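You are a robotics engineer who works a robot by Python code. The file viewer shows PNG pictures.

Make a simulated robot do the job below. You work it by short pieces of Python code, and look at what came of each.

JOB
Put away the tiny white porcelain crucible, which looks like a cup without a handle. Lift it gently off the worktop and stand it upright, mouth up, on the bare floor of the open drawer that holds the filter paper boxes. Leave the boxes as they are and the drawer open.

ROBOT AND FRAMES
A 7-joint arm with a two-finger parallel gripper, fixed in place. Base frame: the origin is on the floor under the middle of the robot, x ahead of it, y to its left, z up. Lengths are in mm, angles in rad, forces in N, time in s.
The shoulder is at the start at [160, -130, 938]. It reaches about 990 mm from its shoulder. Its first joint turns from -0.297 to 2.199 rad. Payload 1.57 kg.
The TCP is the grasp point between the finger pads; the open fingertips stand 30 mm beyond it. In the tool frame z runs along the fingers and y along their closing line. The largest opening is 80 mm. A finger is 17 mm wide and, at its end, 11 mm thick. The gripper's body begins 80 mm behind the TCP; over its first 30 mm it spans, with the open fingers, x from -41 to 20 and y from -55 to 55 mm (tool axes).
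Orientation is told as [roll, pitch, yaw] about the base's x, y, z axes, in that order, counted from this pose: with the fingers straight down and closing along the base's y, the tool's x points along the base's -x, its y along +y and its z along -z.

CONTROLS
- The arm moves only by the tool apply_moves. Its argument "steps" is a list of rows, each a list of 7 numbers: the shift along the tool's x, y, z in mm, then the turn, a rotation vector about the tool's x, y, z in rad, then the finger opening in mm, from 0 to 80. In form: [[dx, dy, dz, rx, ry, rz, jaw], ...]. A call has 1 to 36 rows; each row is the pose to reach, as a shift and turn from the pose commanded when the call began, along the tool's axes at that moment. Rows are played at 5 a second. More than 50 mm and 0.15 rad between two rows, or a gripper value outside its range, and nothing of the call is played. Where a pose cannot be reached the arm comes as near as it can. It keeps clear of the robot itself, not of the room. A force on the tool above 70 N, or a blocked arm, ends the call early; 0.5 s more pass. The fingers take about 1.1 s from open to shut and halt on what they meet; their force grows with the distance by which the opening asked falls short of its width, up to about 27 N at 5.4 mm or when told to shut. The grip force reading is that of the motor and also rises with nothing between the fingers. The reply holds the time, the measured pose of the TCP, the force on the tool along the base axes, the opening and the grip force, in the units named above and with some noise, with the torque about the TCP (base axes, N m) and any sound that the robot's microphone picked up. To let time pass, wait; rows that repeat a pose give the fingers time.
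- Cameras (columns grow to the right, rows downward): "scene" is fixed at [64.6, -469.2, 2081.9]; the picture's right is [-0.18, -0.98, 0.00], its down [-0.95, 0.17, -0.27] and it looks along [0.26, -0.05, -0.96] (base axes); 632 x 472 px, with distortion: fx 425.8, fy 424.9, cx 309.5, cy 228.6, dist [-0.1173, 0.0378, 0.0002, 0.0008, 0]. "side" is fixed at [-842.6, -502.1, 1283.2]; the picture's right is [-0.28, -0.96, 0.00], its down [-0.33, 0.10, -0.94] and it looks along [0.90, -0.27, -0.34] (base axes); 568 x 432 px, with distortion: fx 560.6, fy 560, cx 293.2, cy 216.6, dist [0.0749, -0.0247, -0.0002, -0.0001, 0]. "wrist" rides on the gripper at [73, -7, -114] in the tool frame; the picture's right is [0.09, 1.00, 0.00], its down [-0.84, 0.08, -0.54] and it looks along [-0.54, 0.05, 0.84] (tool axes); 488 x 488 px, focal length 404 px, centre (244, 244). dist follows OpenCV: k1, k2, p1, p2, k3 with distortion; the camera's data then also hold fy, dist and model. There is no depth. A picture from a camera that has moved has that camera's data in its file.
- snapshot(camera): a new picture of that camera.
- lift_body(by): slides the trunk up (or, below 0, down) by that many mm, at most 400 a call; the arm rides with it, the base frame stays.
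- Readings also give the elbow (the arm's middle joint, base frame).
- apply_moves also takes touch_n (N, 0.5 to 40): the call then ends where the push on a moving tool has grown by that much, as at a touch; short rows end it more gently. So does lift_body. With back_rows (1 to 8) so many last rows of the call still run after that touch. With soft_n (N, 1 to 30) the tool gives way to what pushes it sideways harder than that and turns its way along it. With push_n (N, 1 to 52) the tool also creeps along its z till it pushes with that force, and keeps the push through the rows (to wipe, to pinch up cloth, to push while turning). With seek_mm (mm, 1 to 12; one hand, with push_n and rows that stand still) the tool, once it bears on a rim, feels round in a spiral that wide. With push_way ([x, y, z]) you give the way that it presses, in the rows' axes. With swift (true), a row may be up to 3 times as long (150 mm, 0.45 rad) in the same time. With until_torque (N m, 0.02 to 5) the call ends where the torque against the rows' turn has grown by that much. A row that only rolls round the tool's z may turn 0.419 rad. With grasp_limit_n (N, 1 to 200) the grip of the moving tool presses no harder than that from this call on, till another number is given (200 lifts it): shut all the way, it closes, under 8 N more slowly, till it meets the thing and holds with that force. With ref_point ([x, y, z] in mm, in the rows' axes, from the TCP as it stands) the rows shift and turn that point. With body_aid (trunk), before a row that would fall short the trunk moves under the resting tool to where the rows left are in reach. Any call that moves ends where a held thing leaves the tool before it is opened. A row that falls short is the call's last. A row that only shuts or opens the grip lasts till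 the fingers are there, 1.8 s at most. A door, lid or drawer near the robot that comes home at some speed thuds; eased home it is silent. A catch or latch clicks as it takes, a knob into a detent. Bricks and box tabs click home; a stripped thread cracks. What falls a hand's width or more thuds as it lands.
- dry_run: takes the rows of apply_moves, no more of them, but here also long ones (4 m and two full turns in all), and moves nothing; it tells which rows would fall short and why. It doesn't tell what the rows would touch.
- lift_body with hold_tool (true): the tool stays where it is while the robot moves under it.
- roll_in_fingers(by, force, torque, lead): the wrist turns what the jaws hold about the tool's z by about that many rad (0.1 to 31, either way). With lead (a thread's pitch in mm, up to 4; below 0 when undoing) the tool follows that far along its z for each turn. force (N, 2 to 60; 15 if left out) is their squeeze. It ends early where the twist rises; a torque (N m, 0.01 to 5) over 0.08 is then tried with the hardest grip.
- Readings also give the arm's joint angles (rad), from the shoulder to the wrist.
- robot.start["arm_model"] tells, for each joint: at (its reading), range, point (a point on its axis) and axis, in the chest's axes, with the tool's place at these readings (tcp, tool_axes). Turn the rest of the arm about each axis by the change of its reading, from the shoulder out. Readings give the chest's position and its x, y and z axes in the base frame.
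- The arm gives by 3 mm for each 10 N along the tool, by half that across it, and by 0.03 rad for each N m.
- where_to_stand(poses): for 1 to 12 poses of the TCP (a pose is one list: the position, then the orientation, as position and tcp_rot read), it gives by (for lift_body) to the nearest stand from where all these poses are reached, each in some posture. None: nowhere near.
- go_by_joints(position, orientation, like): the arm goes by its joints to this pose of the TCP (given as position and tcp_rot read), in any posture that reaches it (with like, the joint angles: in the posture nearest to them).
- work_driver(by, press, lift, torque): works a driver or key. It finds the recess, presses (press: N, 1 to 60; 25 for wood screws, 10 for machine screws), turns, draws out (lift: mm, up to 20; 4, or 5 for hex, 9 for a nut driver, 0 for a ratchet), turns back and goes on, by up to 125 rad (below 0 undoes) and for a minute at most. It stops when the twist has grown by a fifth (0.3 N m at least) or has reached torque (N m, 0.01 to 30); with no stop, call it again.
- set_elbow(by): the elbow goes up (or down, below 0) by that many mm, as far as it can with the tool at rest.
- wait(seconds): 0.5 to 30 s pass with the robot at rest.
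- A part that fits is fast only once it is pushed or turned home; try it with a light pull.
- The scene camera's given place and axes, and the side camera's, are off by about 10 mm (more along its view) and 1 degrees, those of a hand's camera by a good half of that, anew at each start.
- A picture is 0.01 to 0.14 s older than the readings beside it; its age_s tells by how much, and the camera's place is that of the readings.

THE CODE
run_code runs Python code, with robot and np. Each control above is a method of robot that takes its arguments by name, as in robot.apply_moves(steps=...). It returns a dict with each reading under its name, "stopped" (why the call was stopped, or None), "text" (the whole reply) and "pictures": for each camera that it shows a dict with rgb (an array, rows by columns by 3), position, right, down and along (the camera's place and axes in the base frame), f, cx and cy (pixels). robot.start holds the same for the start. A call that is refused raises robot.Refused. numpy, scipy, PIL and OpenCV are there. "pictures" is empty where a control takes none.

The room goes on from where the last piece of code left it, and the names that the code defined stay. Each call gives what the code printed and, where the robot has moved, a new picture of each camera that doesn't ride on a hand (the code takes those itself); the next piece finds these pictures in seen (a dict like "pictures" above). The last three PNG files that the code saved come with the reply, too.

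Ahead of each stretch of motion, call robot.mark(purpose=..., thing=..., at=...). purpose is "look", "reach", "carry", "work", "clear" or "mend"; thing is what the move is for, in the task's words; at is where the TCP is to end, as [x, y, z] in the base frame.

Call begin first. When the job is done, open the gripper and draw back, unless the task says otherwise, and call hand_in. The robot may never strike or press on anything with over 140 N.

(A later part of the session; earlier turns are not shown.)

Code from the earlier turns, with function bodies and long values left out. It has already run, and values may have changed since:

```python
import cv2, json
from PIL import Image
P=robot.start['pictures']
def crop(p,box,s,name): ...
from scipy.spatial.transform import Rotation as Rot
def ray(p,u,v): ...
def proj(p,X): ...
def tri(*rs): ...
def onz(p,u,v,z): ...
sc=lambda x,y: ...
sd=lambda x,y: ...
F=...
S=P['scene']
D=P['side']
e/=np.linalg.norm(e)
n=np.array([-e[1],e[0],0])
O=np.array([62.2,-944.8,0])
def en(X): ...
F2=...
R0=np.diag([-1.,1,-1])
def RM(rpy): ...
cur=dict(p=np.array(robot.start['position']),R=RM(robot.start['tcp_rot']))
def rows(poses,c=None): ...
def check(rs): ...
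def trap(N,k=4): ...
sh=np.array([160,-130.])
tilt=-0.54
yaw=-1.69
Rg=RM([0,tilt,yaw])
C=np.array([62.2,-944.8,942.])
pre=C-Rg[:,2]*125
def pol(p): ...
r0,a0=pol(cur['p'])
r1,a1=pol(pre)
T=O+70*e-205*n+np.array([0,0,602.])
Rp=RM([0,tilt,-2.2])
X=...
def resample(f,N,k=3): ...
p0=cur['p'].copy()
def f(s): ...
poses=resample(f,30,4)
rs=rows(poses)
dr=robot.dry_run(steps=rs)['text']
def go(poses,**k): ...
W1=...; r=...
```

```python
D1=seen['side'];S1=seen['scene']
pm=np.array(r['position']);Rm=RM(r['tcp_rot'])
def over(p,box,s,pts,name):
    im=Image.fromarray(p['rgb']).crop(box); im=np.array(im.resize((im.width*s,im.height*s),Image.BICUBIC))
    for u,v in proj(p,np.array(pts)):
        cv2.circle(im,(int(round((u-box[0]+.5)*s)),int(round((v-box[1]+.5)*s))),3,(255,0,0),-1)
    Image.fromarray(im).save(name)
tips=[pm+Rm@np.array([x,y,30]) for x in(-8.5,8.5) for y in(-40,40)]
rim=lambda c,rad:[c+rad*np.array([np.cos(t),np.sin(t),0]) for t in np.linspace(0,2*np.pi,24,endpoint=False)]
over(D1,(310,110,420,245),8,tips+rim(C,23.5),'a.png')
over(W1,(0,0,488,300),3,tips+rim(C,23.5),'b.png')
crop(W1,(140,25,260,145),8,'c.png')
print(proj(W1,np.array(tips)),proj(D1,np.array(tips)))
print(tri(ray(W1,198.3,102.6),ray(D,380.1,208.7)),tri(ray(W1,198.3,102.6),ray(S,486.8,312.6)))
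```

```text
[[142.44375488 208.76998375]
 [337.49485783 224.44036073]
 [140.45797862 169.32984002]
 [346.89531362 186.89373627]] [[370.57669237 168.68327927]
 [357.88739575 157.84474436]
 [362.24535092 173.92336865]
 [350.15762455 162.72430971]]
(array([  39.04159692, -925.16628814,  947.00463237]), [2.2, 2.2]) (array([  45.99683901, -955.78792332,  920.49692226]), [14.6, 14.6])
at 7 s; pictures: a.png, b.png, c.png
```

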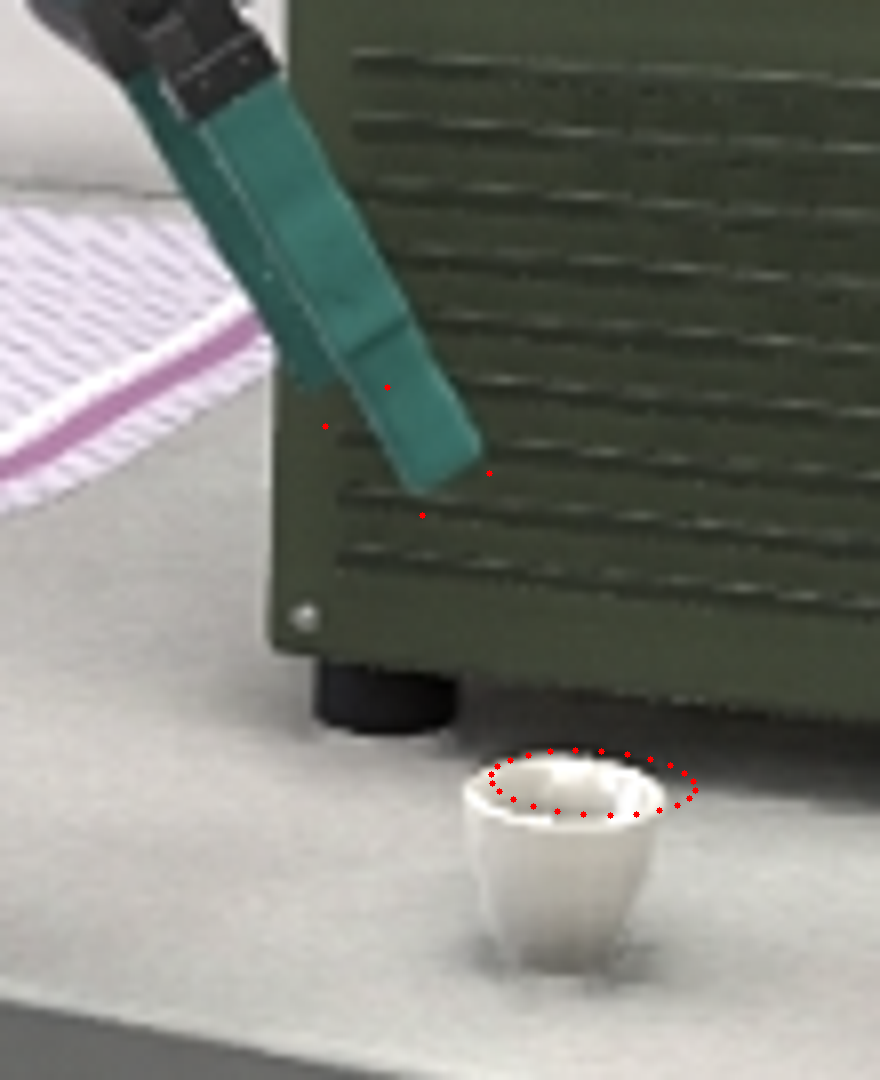

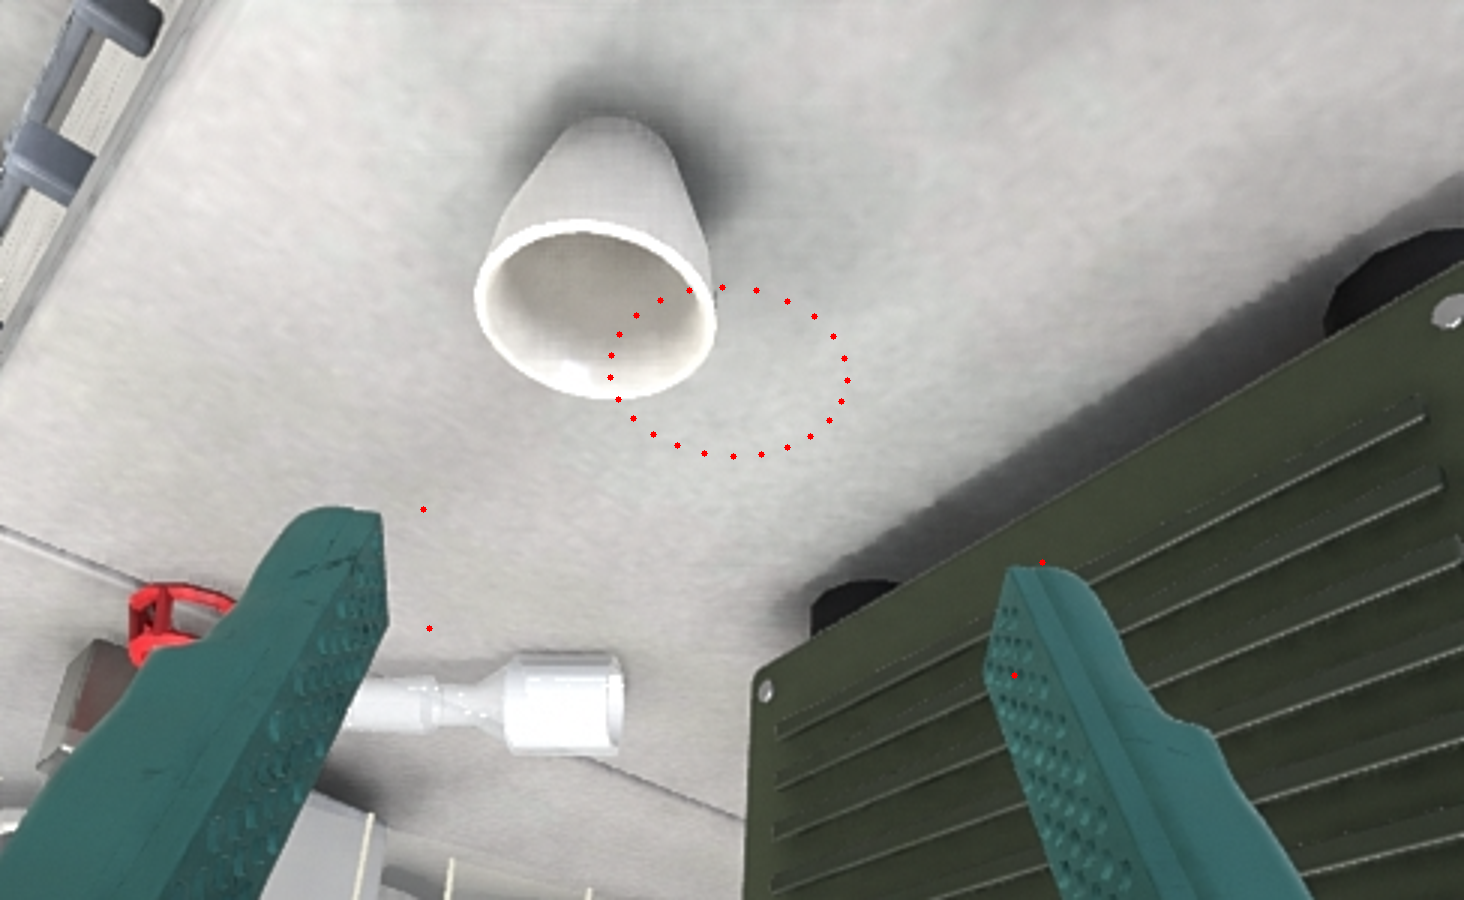

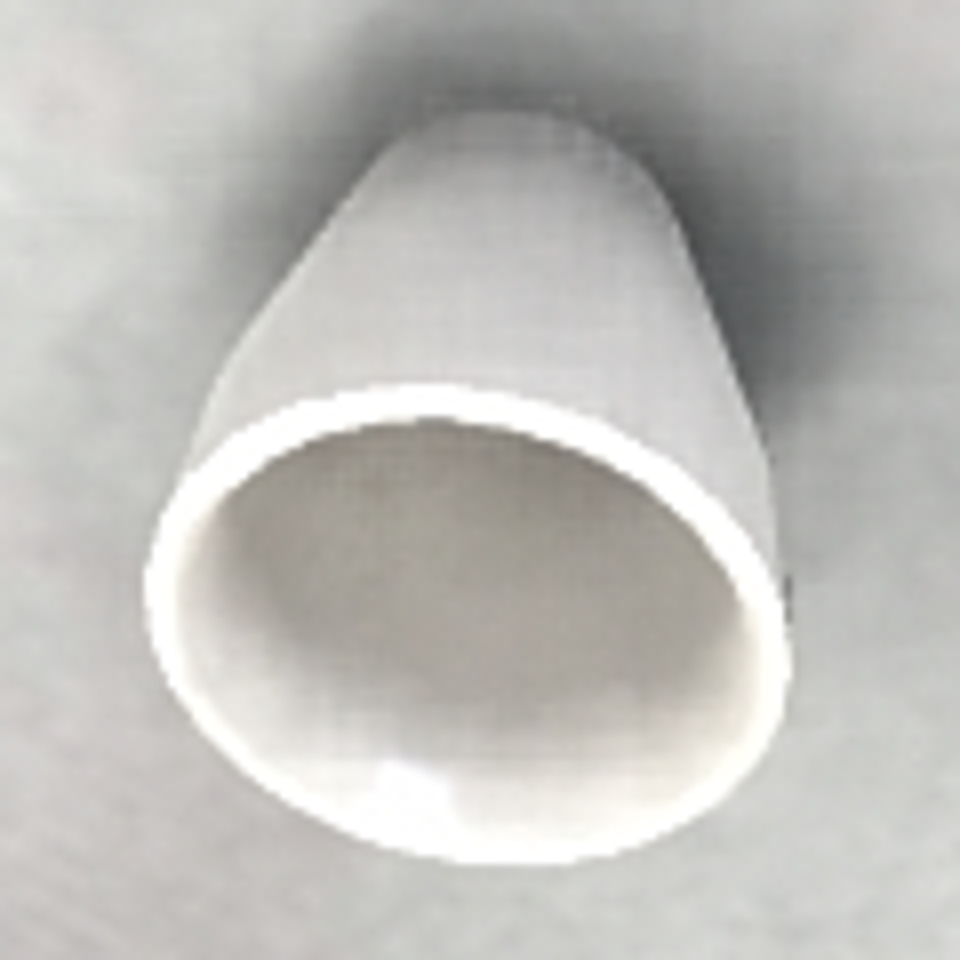

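```python
from scipy.optimize import least_squares
def adj(p,d):
    R=np.array([p['right'],p['down'],p['along']]).T
    U,_,Vt=np.linalg.svd(R);R=U@Vt
    q=dict(p);R2=R@Rot.from_rotvec(d[3:]).as_matrix();q['position']=p['position']+R@d[:3];q['right'],q['down'],q['along']=R2.T;return q
un=lambda x,y,box,s:(box[0]+(x+.5)/s-.5,box[1]+(y+.5)/s-.5)
rimW1=[un(x,y,(140,25),8) for x,y in[(144,590),(165,515),(230,445),(320,398),(430,382),(540,398),(650,450),(740,535),(792,665),(765,755),(690,825),(600,858),(520,865),(400,850),(290,805),(195,725)]]
rimD=[un(x,y,(355,192),16) for x,y in[(205,272),(300,212),(410,200),(540,225),(612,285),(540,340),(430,352),(290,330)]]
p_start=np.array(robot.start['position']);R_start=RM(robot.start['tcp_rot'])
known=[('W1',pm+Rm@np.array(t),un(x,y,(0,0),3),1.5) for t,(x,y) in[((8.5,-40,30),(381,511)),((-8.5,-40,30),(389,627)),((8.5,40,30),(1009,565)),((-8.5,40,30),(982,675))]]
known+=[('D',pm+Rm@np.array(t),un(x,y,(310,110),8),.6) for t,(x,y) in[((8.5,40,30),(308,393)),((8.5,-50,30),(420,496)),((-8.5,-50,30),(487,453))]]
known+=[('S',p_start+R_start@np.array(t),un(x,y,(0,0),3),1.2) for t,(x,y) in[((0,-45,30),(335,297)),((0,45,30),(229,318))]]
pairs={k:[('S',sc(*a)),('D',sd(*b))] for k,(a,b) in {**F,**F2}.items() if k not in('cruc rim','side R top back','flut1 TR','spat tip')}
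pairs['screwR']=[('S',sc(992,232)),('D',sd(1077,84)),('W1',un(766,691,(0,0),3))]
pairs['screwL']=[('S',sc(727,98)),('D',sd(774,52)),('W1',un(1449,311,(0,0),3))]
names=list(pairs)
base={'S':S,'D':D,'W1':W1};idx={'S':0,'D':1,'W1':2}
rims=[('W1',rimW1,.3),('D',rimD,1.5)]
X0=[tri(*[ray(base[c],*uv) for c,uv in pairs[k]])[0] for k in names]
def res(x):
    cams={c:adj(base[c],x[6*idx[c]:6*idx[c]+6]) for c in base};o=[]
    o+=list(x[0:6]/[7,7,12,.012,.012,.012]);o+=list(x[6:12]/[7,7,12,.012,.012,.012]);o+=list(x[12:18]/[4,4,6,.007,.007,.007])
    for c,X,uv,s in known:o+=list((proj(cams[c],X)[0]-uv)/s)
    c0=x[18:21];rad=x[21]
    for c,pts,s in rims:
        for uv in pts:o.append((np.linalg.norm(onz(cams[c],*uv,c0[2])-c0)-rad)/s)
    o+=list((proj(cams['S'],c0)[0]-un(405,400,(462,288),16))/.5)
    for i,k in enumerate(names):
        for c,uv in pairs[k]:o+=list((proj(cams[c],x[22+3*i:25+3*i])[0]-uv)/1.0)
    return np.array(o)
x0=np.r_[np.zeros(18),45,-930,940,23.5,np.ravel(X0)]
sol=least_squares(res,x0,x_scale='jac',loss='soft_l1');x=sol.x
sig=np.sqrt(np.diag(np.linalg.inv(sol.jac.T@sol.jac)))
np.set_printoptions(suppress=True,precision=3)
print(x[:18].reshape(3,6),x[18:22],sig[18:22],sol.cost,np.abs(sol.fun).max())
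for i,k in enumerate(names):print(k,x[22+3*i:25+3*i].round(),en(x[22+3*i:25+3*i]))
Dc=adj(D,x[6:12]);Sc=adj(S,x[:6]);Wc=adj(W1,x[12:18]);C1=x[18:21].copy()
over(Dc,(355,192,405,242),16,rim(C1,x[21])+rim(C1-[0,0,43],12),'a.png')
over(Wc,(140,25,260,145),8,rim(C1,x[21])+rim(C1-[0,0,43],12),'b.png')
```

```text
[[-2.247  4.235  3.394 -0.013 -0.009  0.008]
 [-1.289 -7.087 -1.04  -0.013  0.004  0.007]
 [ 3.496 -1.094  0.783 -0.005  0.008 -0.   ]] [  42.62  -933.198  938.369   22.934] [0.779 1.124 0.873 0.188] 14.216274776522225 2.143160331964417
redclip [ -126. -1111.   912.] [250. -19. 912.]
seam edge [ -181. -1058.   896.] [251. -96. 896.]
drawer front L top [  63. -427.  679.] [-372. -360.  679.]
handle R [ -98. -961.  777.] [ 123. -103.  777.]
handle L [ 182. -680.  777.] [-274.  -98.  777.]
spat head [ 215. -741.  901.] [-252.  -32.  901.]
cloth corner [ 227. -733.  900.] [-267.  -29.  900.]
drawer handle L [ -33. -467.  640.] [-277. -401.  640.]
flut1 BR [ -23. -776.  616.] [ -62. -178.  616.]
flut1 BL [  44. -664.  614.] [-189. -208.  614.]
flut2 TL [  52. -655.  615.] [-201. -209.  615.]
flut2 TR [ -50. -737.  617.] [ -71. -225.  617.]
fp2 TL [ 204. -609.  603.] [-340. -132.  603.]
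fp2 TR [ 146. -690.  603.] [-241. -117.  603.]
fp2 BR [  65. -629.  606.] [-229. -218.  606.]
fp2 BL [ 122. -550.  607.] [-325. -232.  607.]
chill BL [ 211. -929.  920.] [-115.   96.  920.]
chill BR [   71. -1105.   922.] [109. 117. 922.]
screwR [   74. -1094.   932.] [ 99. 112. 932.]
screwL [ 204. -936.  932.] [-105.   96.  932.]
at 7 s; pictures: a.png, b.png
```

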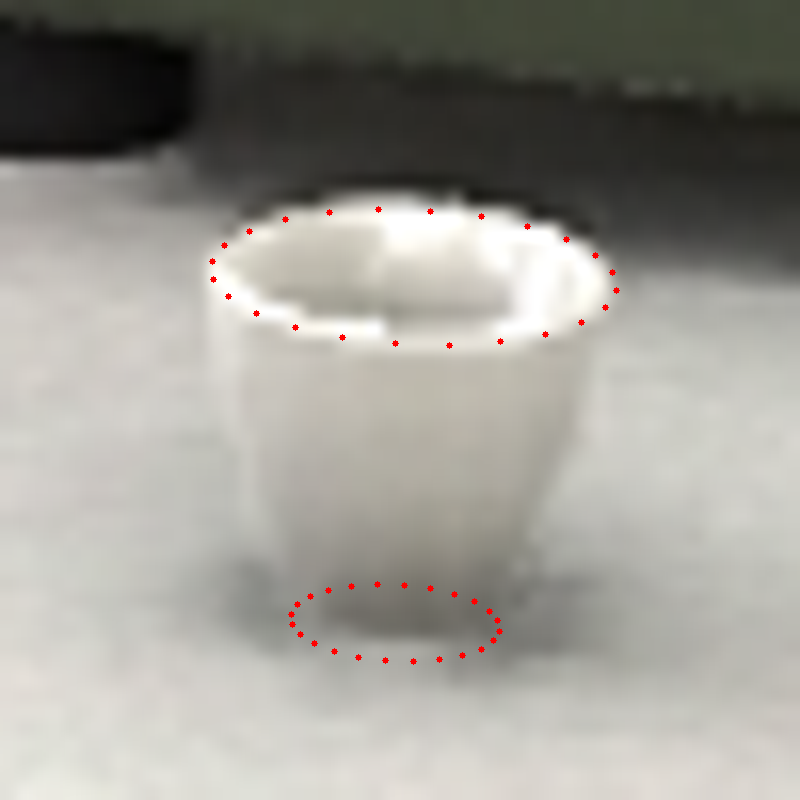

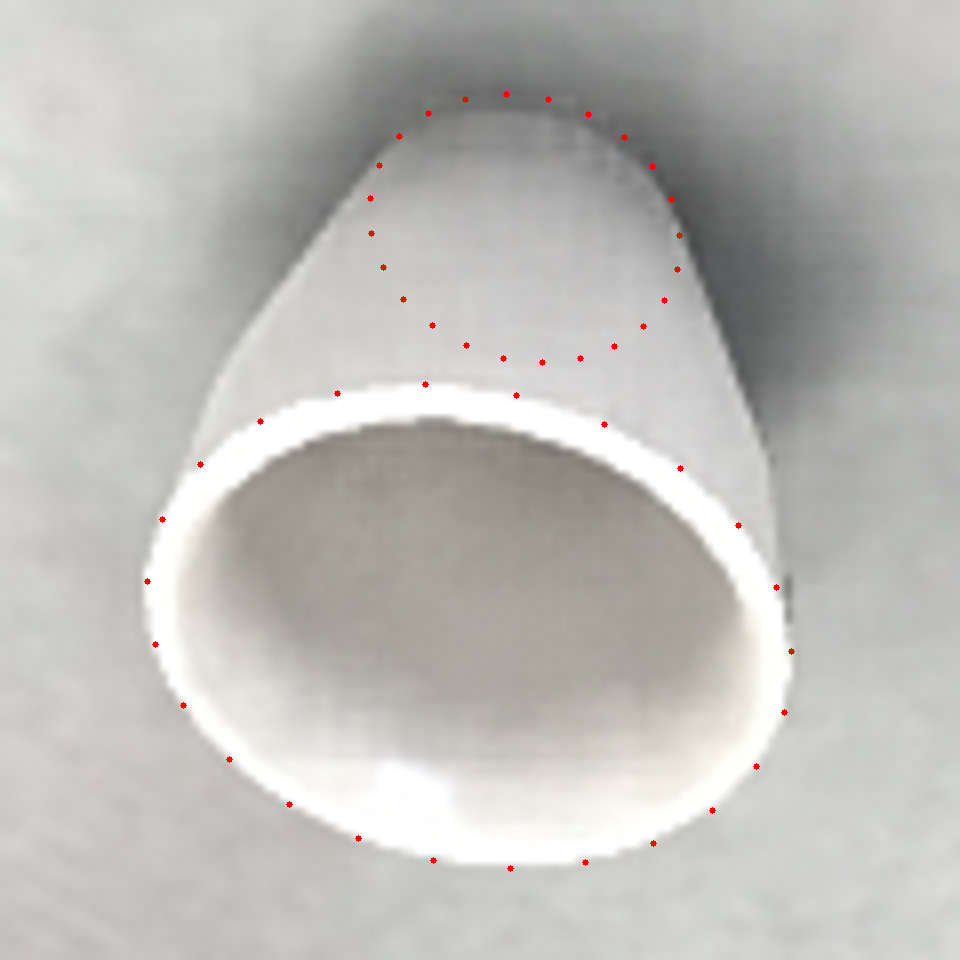

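```python
G=C1-[0,0,3]-5*Rg[:,2];print(G)
cur['p']=(cur['p']+pm)/2
d=Rg.T@(G-cur['p']);print(d)
poses=[]
for s in trap(9,3):
    t=min(1,s/0.6);t=t*(2-t)
    poses.append((cur['p']+Rg@np.array([d[0]*t,d[1]*t,d[2]*s]),Rg,80-14*min(1,s/0.6)))
robot.mark(purpose='reach',thing='porcelain crucible',at=[float(v) for v in G])
r=go(poses)
W2=robot.snapshot(camera='wrist')['pictures']['wrist']
D2=robot.snapshot(camera='side')['pictures']['side']
pm2=np.array(r['position']);Rm2=RM(r['tcp_rot']);g=r['grip_width']/2
tips=[pm2+Rm2@np.array([a,b,30]) for a in(-8.5,8.5) for b in(-g,g)]
over(adj(W2,x[12:18]),(0,0,488,488),2,rim(C1,x[21])+tips,'a.png')
over(adj(D2,x[6:12]),(300,130,430,250),8,rim(C1,x[21])+tips,'b.png')
```

```text
[  42.926 -930.646  939.657]
[ 11.558 -21.265 121.204]
clock: 9.3
position: [42.2, -933.3, 940.0]
tcp_rot: [-0.004, -0.536, -1.684]
contact_force: [0.3, -0.2, -0.1]
ft_torque: [0.0, -0.01, 0.01]
grip_width: 66.5
grasp_force: 0.0
joint angles: [1.55, 0.918, -0.429, 0.864, 0.461, 0.89, -0.239]
elbow: [154.6, -474.0, 1154.1]
joints allow a turn about the tool's z of: [3.491, -3.142]
trunk travel left (down, up): [-513.0, 277.0]
chest position: [160.8, -0.3, 939.6]
chest axes: [[1.0, 0.0, -0.0001], [0.0, 1.0, 0.0007], [0.0001, -0.0007, 1.0]]
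at 9 s; pictures: scene, side, a.png, b.png
```

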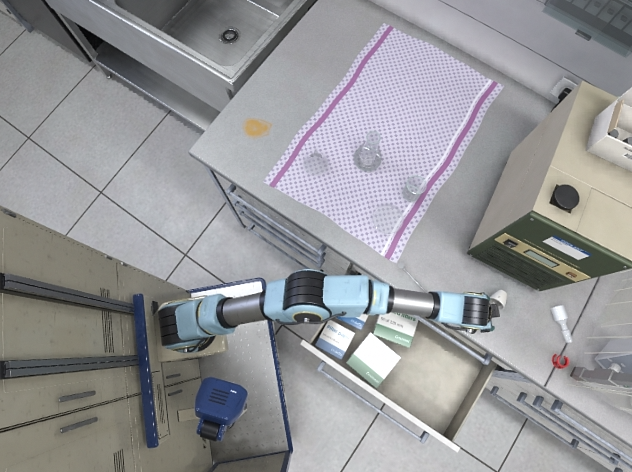

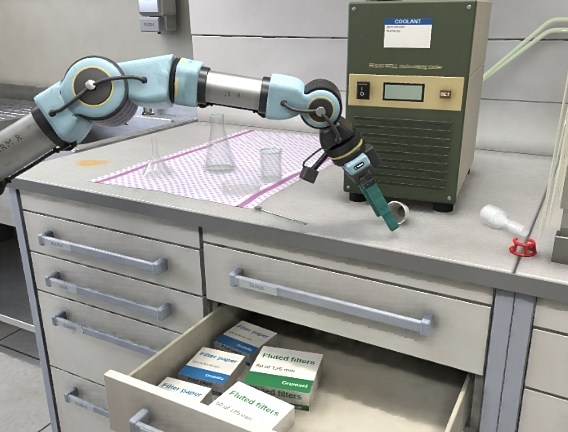

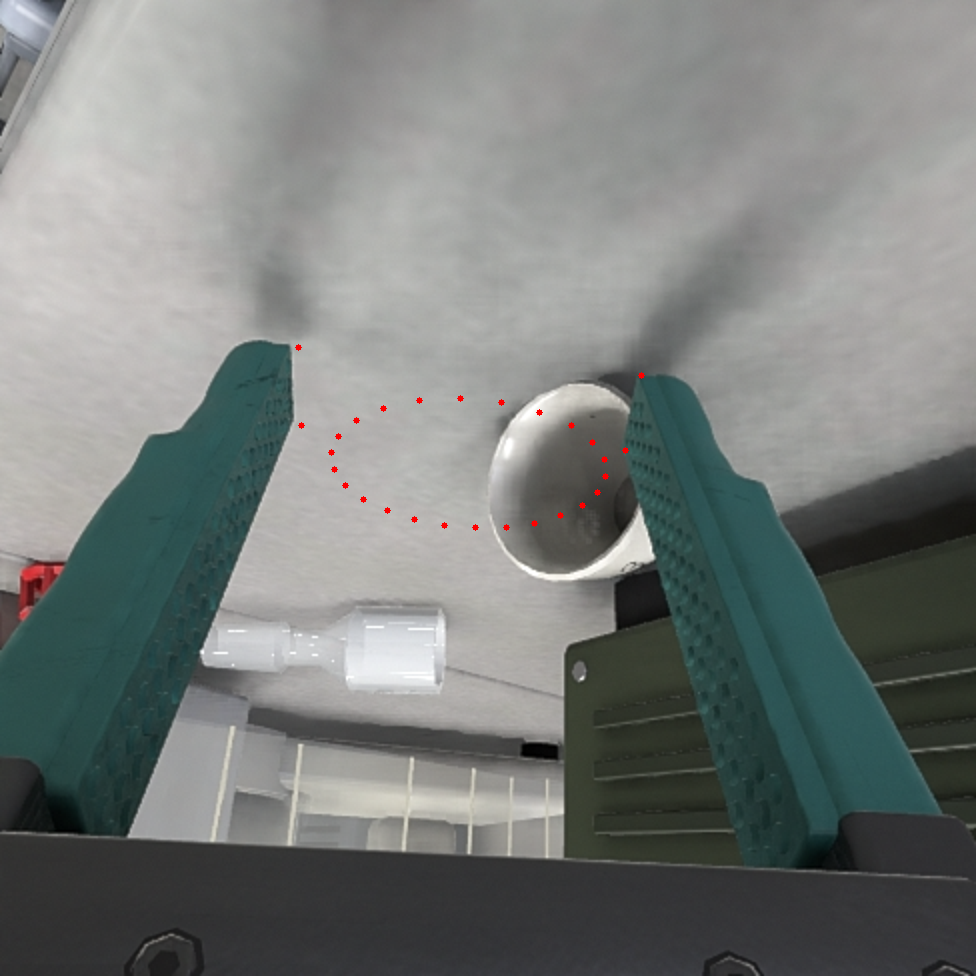

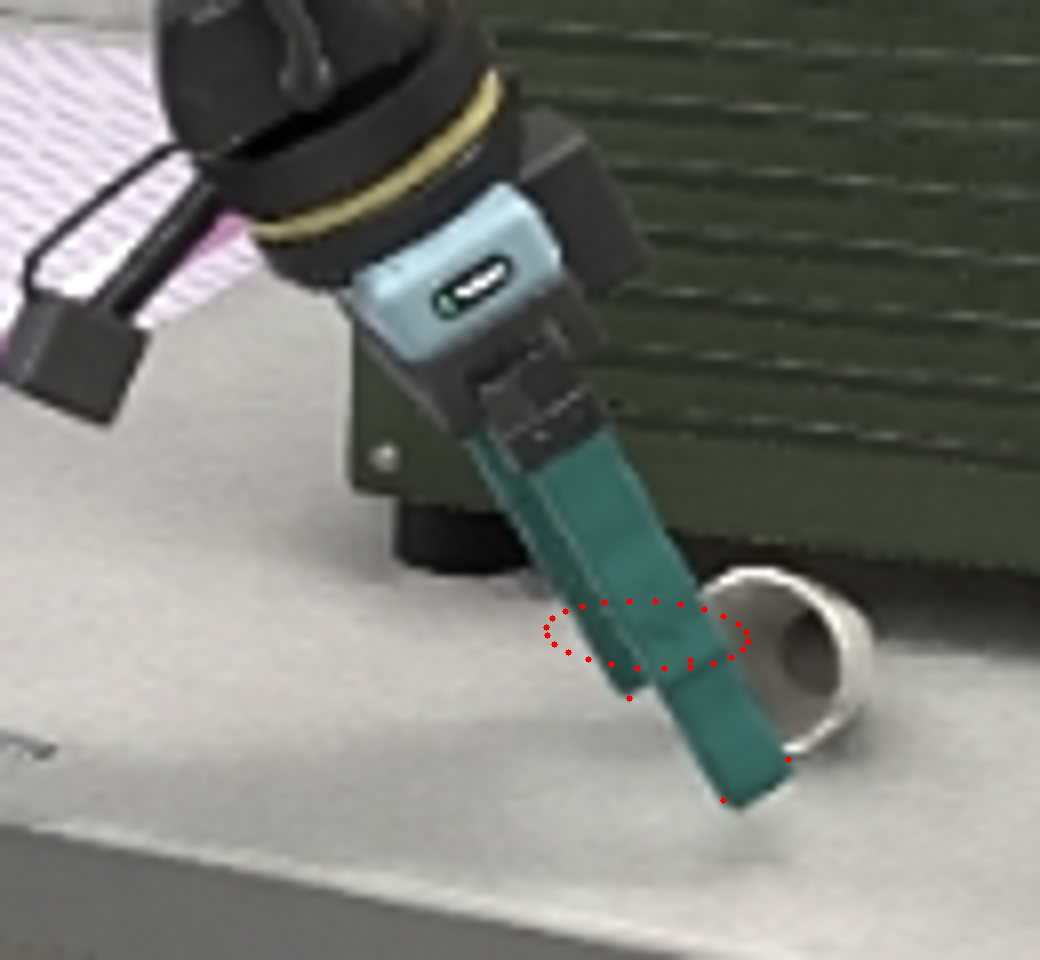

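```python
def snap(c): return robot.snapshot(camera=c)['pictures'][c]
W3=snap('wrist');D3=snap('side');S3=snap('scene')
print(robot.snapshot(camera='wrist')['text'])
crop(W3,(220,160,360,320),6,'a.png')
crop(D3,(365,185,425,245),14,'b.png')
crop(S3,(465,270,535,340),12,'c.png')
print(np.array(rows(poses,dict(p=pm,R=Rg))))
```

```text
taken
[[  1.815  -3.295   5.291   0.      0.      0.     79.028]
 [  4.579  -8.381  15.392   0.      0.      0.     77.083]
 [  7.89  -14.473  30.542   0.      0.      0.     74.167]
 [ 10.744 -19.723  50.743   0.      0.      0.     70.278]
 [ 11.814 -21.692  70.943   0.      0.      0.     66.389]
 [ 11.823 -21.709  91.144   0.      0.      0.     66.   ]
 [ 11.823 -21.709 106.294   0.      0.      0.     66.   ]
 [ 11.823 -21.709 116.395   0.      0.      0.     66.   ]
 [ 11.823 -21.709 121.445   0.      0.      0.     66.   ]]
at 9 s; pictures: a.png, b.png, c.png
```

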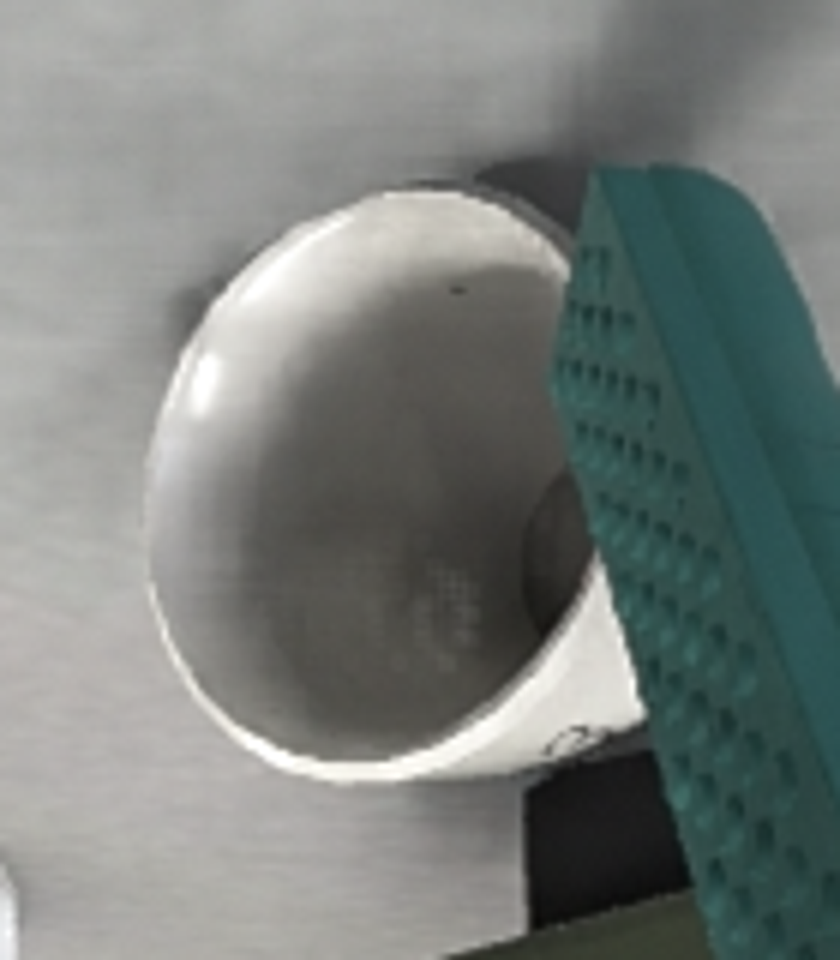

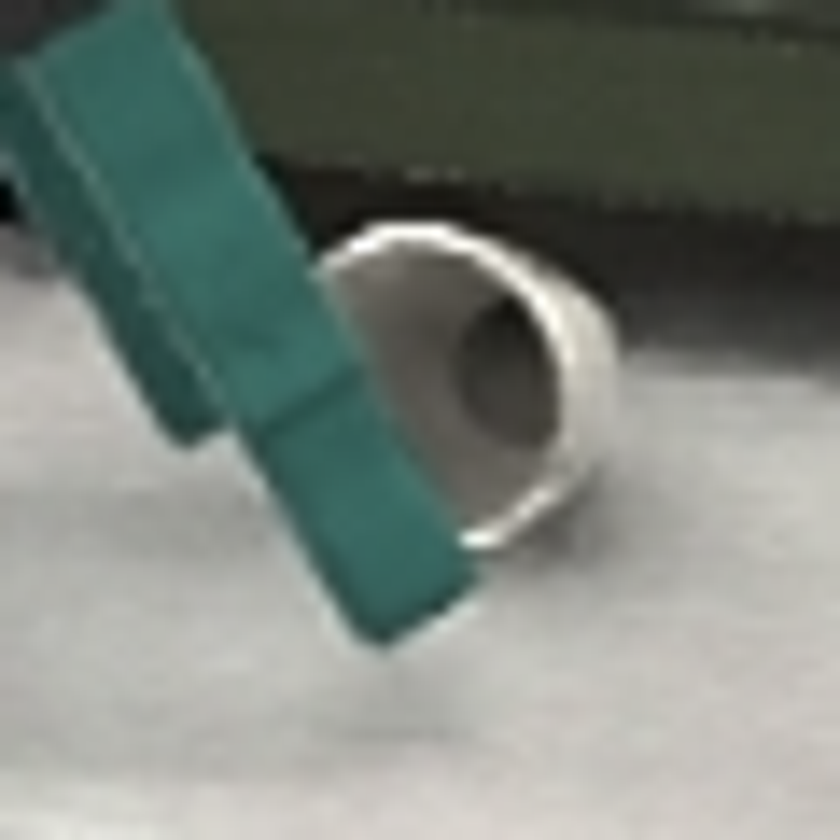

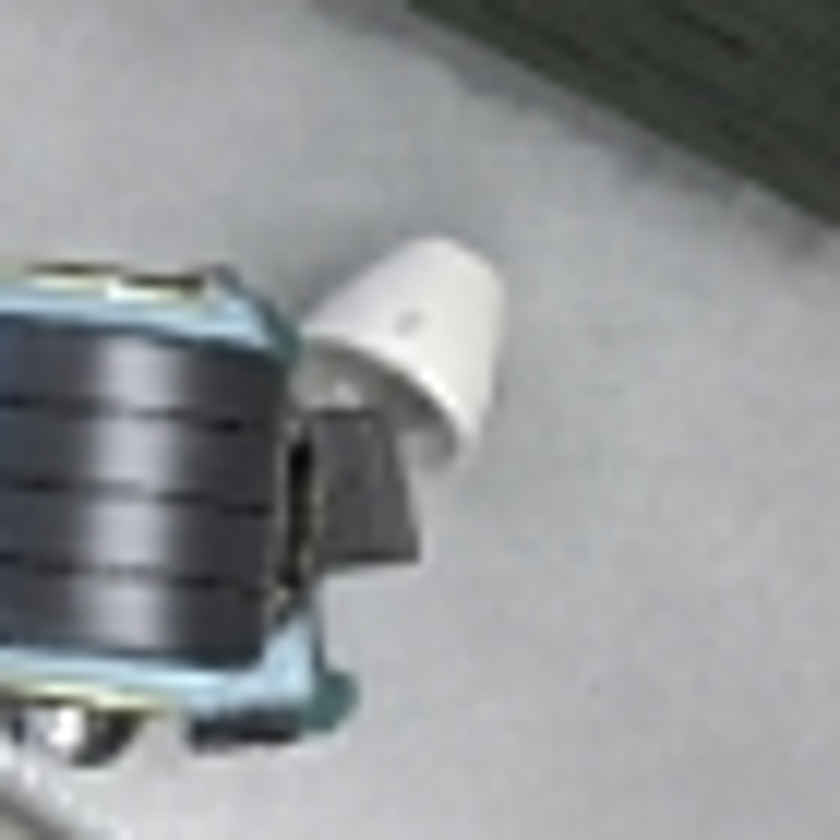

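```python
W3c=adj(W3,x[12:18])
rW=[un(a,b,(220,160),6) for a,b in[(143,530),(160,400),(215,295),(310,215),(430,181),(520,200),(570,245),(605,560),(560,635),(490,715),(420,770),(350,784),(270,764),(195,695),(152,600)]]
rD=[un(a,b,(365,185),14) for a,b in[(315,265),(360,232),(415,222),(480,238),(545,290),(578,370),(578,450),(545,510),(480,548)]]
rS=[un(a,b,(465,270),12) for a,b in[(310,328),(360,340),(420,375),(465,425),(470,455)]]
def circ(c,az,el,rad,N=360):
    a=np.array([np.cos(el)*np.cos(az),np.cos(el)*np.sin(az),np.sin(el)]);u=np.cross([0,0,1],a);u/=np.linalg.norm(u);v=np.cross(a,u)
    t=np.linspace(0,2*np.pi,N,endpoint=False)[:,None];return c+rad*(np.cos(t)*u+np.sin(t)*v),a
def cdist(uv,pts):
    cnt=uv.astype(np.float32).reshape(-1,1,2);out=[]
    for q in pts:
        q=np.array(q);i=np.argmin(np.linalg.norm(uv-q,axis=1));t=uv[(i+1)%len(uv)]-uv[i-1];t/=np.linalg.norm(t);out.append(t[0]*(q-uv[i])[1]-t[1]*(q-uv[i])[0])
    return np.array(out)
def res2(y):
    X,a=circ(y[:3],y[3],y[4],y[5])
    return np.r_[cdist(proj(W3c,X),rW)/.8,cdist(proj(Dc,X),rD)/.5,cdist(proj(Sc,X),rS)/.8,(y[5]-22.9)/.5]
s2=least_squares(res2,[65,-975,921,2.3,.25,23],x_scale=[1,1,1,.03,.03,1]);y=s2.x;print(y,s2.cost)
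X,ax=circ(y[:3],y[3],y[4],y[5],24);print(ax,en(y[:3]),X[:,2].min())
Xb,_=circ(y[:3]-41*ax,y[3],y[4],12,16);print(Xb[:,2].min(),en(y[:3]-41*ax))
Q=list(X)+list(Xb)
over(W3c,(220,160,360,320),6,Q,'a.png');over(adj(D3,x[6:12]),(365,185,425,245),14,Q,'b.png');over(adj(S3,x[:6]),(465,270,535,340),12,Q+tips,'c.png')
print(np.array(tips))
```

```text
[  59.933 -971.442  919.29     2.317    0.168   22.661] 15.198878631374358
[-0.67   0.724  0.167] [ 21.  17. 919.] 896.9480937263017
900.602548215171 [ 23.  57. 912.]
[[   6.495 -951.947  918.663]
 [  72.554 -959.594  918.434]
 [   8.146 -937.425  909.981]
 [  74.205 -945.072  909.752]]
at 9 s; pictures: a.png, b.png, c.png
```

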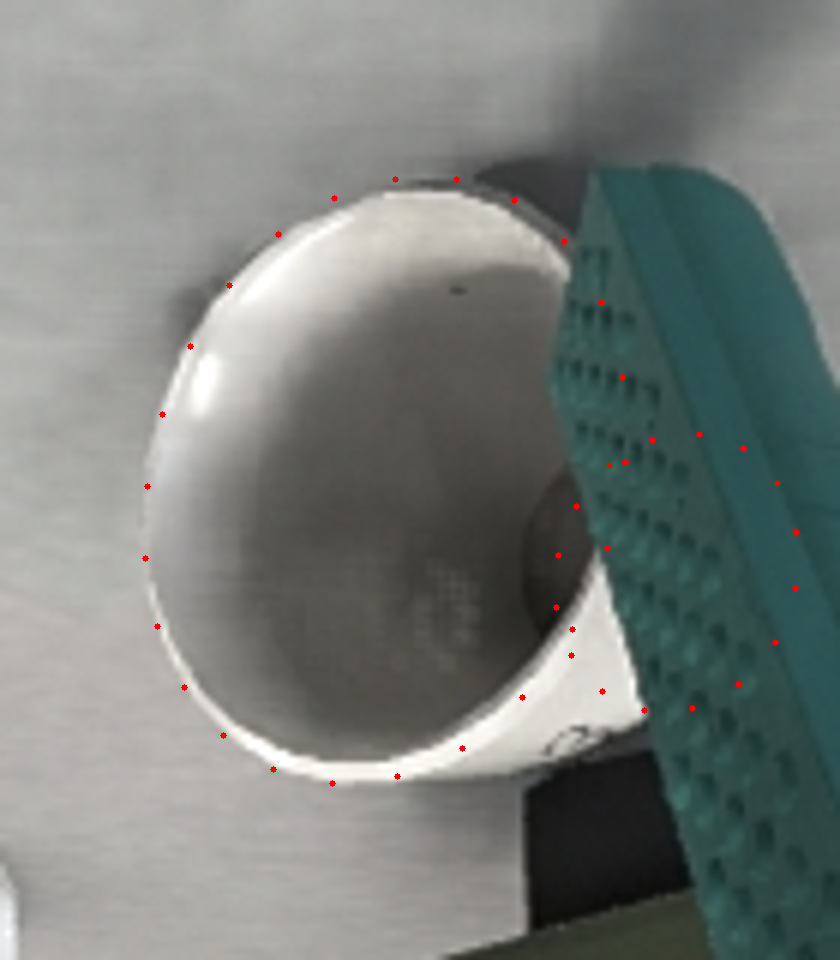

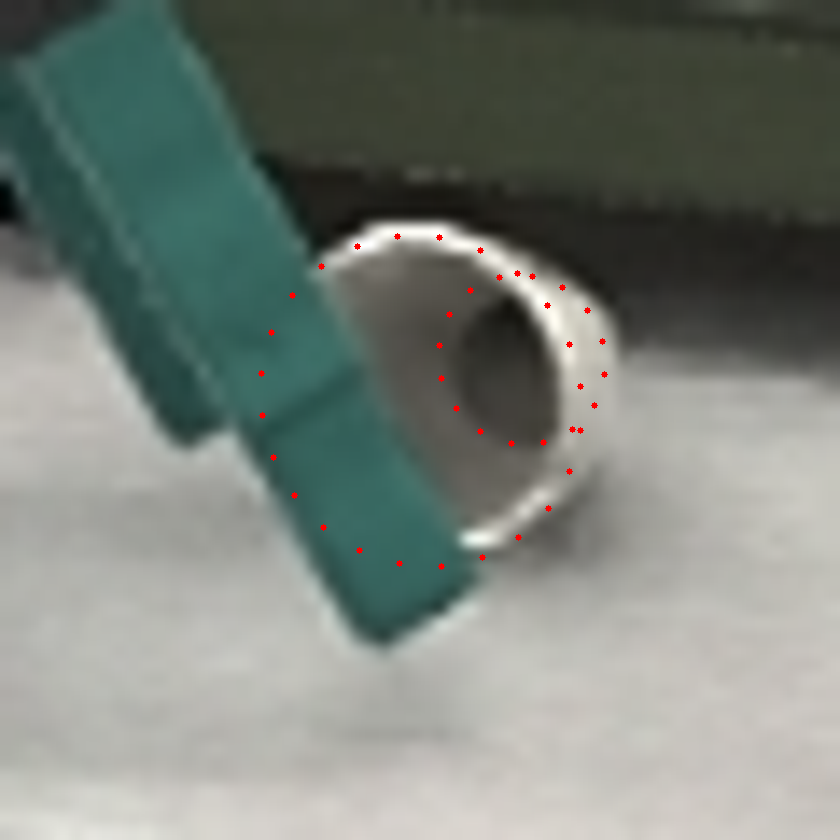

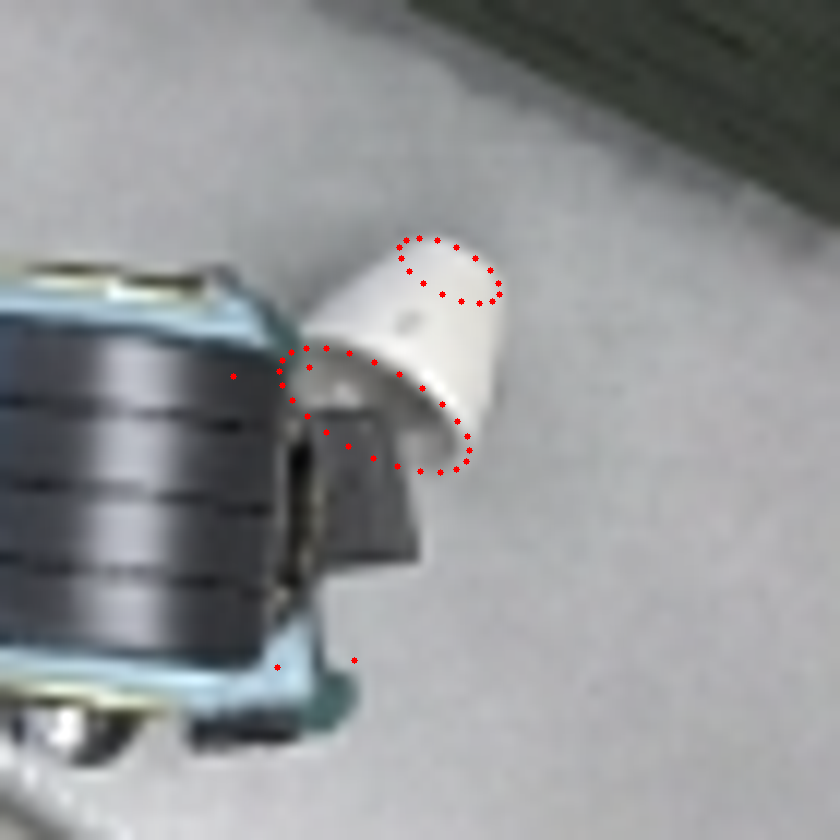

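```python
Cl=y[:3].copy();az=y[3];el=y[4]
phi=np.radians(62);Rl=RM([0,-phi,az-np.pi]);print(Rl)
G2=Cl-15*Rl[:,2];pre2=Cl-75*Rl[:,2]
cur['p']=pm2.copy();cur['R']=Rm2.copy()
rp0=np.array(r['tcp_rot']);rp1=np.array([0,-phi,az-np.pi])
tipo=np.array([0,33,30.])
A=pm2+Rm2@tipo;B=pre2+Rl@tipo;M=A+ax*28
u=np.array([np.sin(az),-np.cos(az),0])
poses=[]
for s in trap(14,4):
    R=RM(rp0+(rp1-rp0)*s);tp=(1-s)**2*A+2*s*(1-s)*M+s*s*B
    j=66 if s<0.35 else 80
    p=tp-R@tipo;poses.append((p,R,j))
    cs=np.array([p+R@np.array([a,b*(j/2+c),30]) for a in(-8.5,8.5) for b in(-1,1) for c in(0,11)])
    oc=p+R@np.array([-8.5,j/2+11,30])
    print(p.round(),'min axial',((cs-Cl)@ax).min().round(1),'outer lat',((oc-Cl)@u).round(1),'minz',cs[:,2].min().round(),'cam',en(p+R@np.array([73,-7,-114])))
print(check(rows(poses)))
T2=O+35*e-255*n+[0,0,620.];Rq=RM([0,np.pi/2-el-phi,-0.2])
print(T2)
print(robot.dry_run(steps=rows(poses+[(G2,Rl,80),(G2+[0,0,60],Rl,40),(T2+[0,0,340],Rq,40),(T2,Rq,40)]))['text'])
```

```text
[[-0.319  0.734  0.6  ]
 [ 0.345  0.679 -0.648]
 [-0.883  0.    -0.469]]
[  41. -933.  940.] min axial -6.9 outer lat 24.6 minz 910.0 cam [ -85. -105.  999.]
[  39. -932.  940.] min axial -4.5 outer lat 25.1 minz 910.0 cam [ -82. -111.  997.]
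[  36. -930.  940.] min axial -1.1 outer lat 26.0 minz 911.0 cam [ -78. -120.  993.]
[  33. -928.  941.] min axial 3.4 outer lat 27.3 minz 912.0 cam [ -72. -131.  988.]
[  28. -926.  941.] min axial 8.8 outer lat 29.0 minz 913.0 cam [ -63. -144.  982.]
[  25. -925.  942.] min axial 10.6 outer lat 36.9 minz 915.0 cam [ -53. -155.  976.]
[  22. -924.  944.] min axial 16.1 outer lat 39.2 minz 917.0 cam [ -43. -165.  970.]
[  19. -923.  945.] min axial 21.4 outer lat 41.5 minz 919.0 cam [ -32. -173.  964.]
[  17. -922.  947.] min axial 26.5 outer lat 43.8 minz 922.0 cam [ -20. -179.  958.]
[  16. -922.  949.] min axial 31.3 outer lat 46.2 minz 925.0 cam [  -8. -183.  953.]
[  15. -922.  951.] min axial 34.9 outer lat 48.1 minz 928.0 cam [   2. -184.  949.]
[  15. -923.  953.] min axial 37.5 outer lat 49.6 minz 931.0 cam [  10. -185.  946.]
[  15. -923.  954.] min axial 39.2 outer lat 50.5 minz 932.0 cam [  14. -185.  944.]
[  15. -923.  955.] min axial 40.0 outer lat 51.0 minz 933.0 cam [  17. -184.  944.]
(np.float64(4.623784914183928), 0.1021289571968398)
[-145.256 -792.445  620.   ]
would fall short: row 17 (row 17: the arm is stretched; short by 141.0 mm and 0.855 rad; another posture of the arm reaches the last pose; with body_aid the robot looks for a place from which the rows are in reach)
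at 9 s; pictures: scene, side
```

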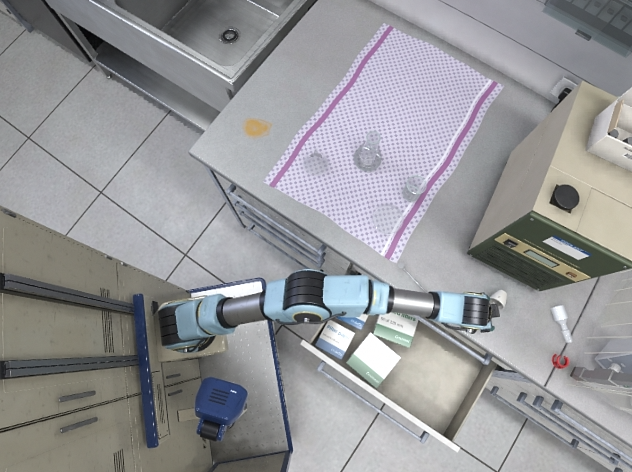

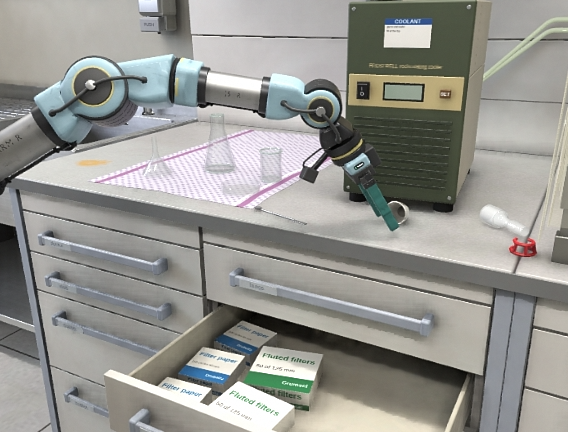

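```python
from scipy.interpolate import PchipInterpolator
def carry_keys(Cl,phi,yaw0,pitch1,yaw1,E=30,Nn=-255):
    # path of the rim centre: e, n, z, pitch, yaw
    c=en(Cl);c=np.array([(Cl-O)@e,(Cl-O)@n,Cl[2]])
    return np.array([[c[0],c[1],c[2],-phi,yaw0],[c[0],c[1]-12,c[2]+35,-phi,yaw0],[c[0],c[1]-100,c[2]+55,-phi+.1,yaw0],[15,-200,945,-phi+.45*(pitch1+phi),yaw0+.25*(yaw1-yaw0)],[15,-262,850,-phi+.85*(pitch1+phi),yaw0+.7*(yaw1-yaw0)],[E-5,Nn-5,750,pitch1,yaw1],[E,Nn,660,pitch1,yaw1]])
def kp(k,off=np.array([0,0,15.]),j=0):
    R=RM([0,k[3],k[4]]);return (O+k[0]*e+k[1]*n+[0,0,k[2]]-R@off,R,j)
K=carry_keys(Cl,phi,az-np.pi,np.pi/2-el-phi,-0.2)
kk=[kp(k) for k in K]+[kp(K[-1]-[0,0,65,0,0])]
for p,R,_ in kk:
    w=p-225*R[:,2];print(en(p),'wrist',en(w),np.linalg.norm(w-[160,-130,940]).round())
print(robot.dry_run(steps=rows(poses+kk))['text'])
```

```text
[ 20.   4. 926.] wrist [   9. -195. 1032.] 734.0
[ 20.  -8. 961.] wrist [   9. -207. 1067.] 734.0
[ 20. -96. 983.] wrist [  10. -282. 1108.] 717.0
[  16. -207.  959.] wrist [  26. -304. 1161.] 739.0
[  14. -260.  865.] wrist [   5. -238. 1089.] 723.0
[  22. -256.  764.] wrist [ -16. -196.  978.] 706.0
[  27. -251.  674.] wrist [ -11. -191.  888.] 713.0
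[  27. -251.  609.] wrist [ -11. -191.  823.] 721.0
every row is in reach
at 9 s; pictures: scene, side
```

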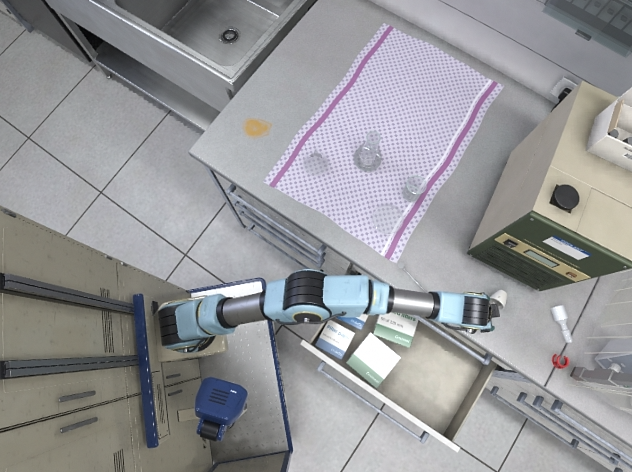

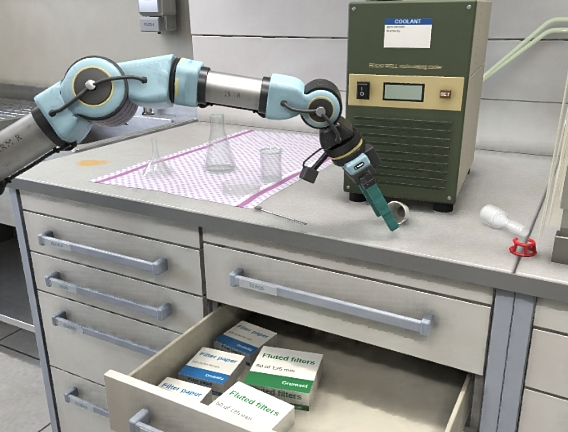

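```python
sm=lambda t:(lambda q:q*q*(3-2*q))(min(1,max(0,t)))
pre2=Cl-80*Rl[:,2];B=pre2+Rl@tipo
M=A+ax*38-u*6
poses=[]
for s in trap(20,3):
    R=RM(rp0+(rp1-rp0)*sm((s-0.12)/0.88));tp=(1-s)**2*A+2*s*(1-s)*M+s*s*B
    poses.append((tp-R@tipo,R,66 if s<0.4 else 80))
print(check(rows(poses)))
robot.mark(purpose='mend',thing='tipped porcelain crucible',at=[float(v) for v in G2])
r=go(poses)
W4=snap('wrist');D4=snap('side');S4=snap('scene')
pm4=np.array(r['position']);Rm4=RM(r['tcp_rot']);g=r['grip_width']/2
tips=[pm4+Rm4@np.array([a,b,30]) for a in(-8.5,8.5) for b in(-g,g)]
print(pre2)
over(adj(W4,x[12:18]),(0,0,488,488),2,Q+tips,'a.png')
over(adj(D4,x[6:12]),(300,130,430,250),8,Q+tips,'b.png')
over(adj(S4,x[:6]),(450,270,535,355),10,Q+tips,'c.png')
```

```text
(np.float64(4.051210631031946), 0.1018045631238)
clock: 13.6
position: [12.3, -917.9, 957.2]
tcp_rot: [-0.005, -1.087, -0.819]
contact_force: [-0.9, -0.4, 0.2]
ft_torque: [0.0, 0.01, 0.01]
grip_width: 80.2
grasp_force: 0.1
joint angles: [1.998, 0.948, 0.028, 0.955, 1.171, 1.054, -1.7]
elbow: [17.8, -447.4, 1139.9]
joints allow a turn about the tool's z of: [4.712, -1.396]
trunk travel left (down, up): [-513.0, 277.0]
chest position: [160.7, -0.3, 939.1]
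chest axes: [[1.0, -0.0001, 0.0], [0.0001, 1.0, 0.0007], [0.0, -0.0007, 1.0]]
[  11.957 -919.599  956.848]
at 14 s; pictures: scene, side, a.png, b.png, c.png
```

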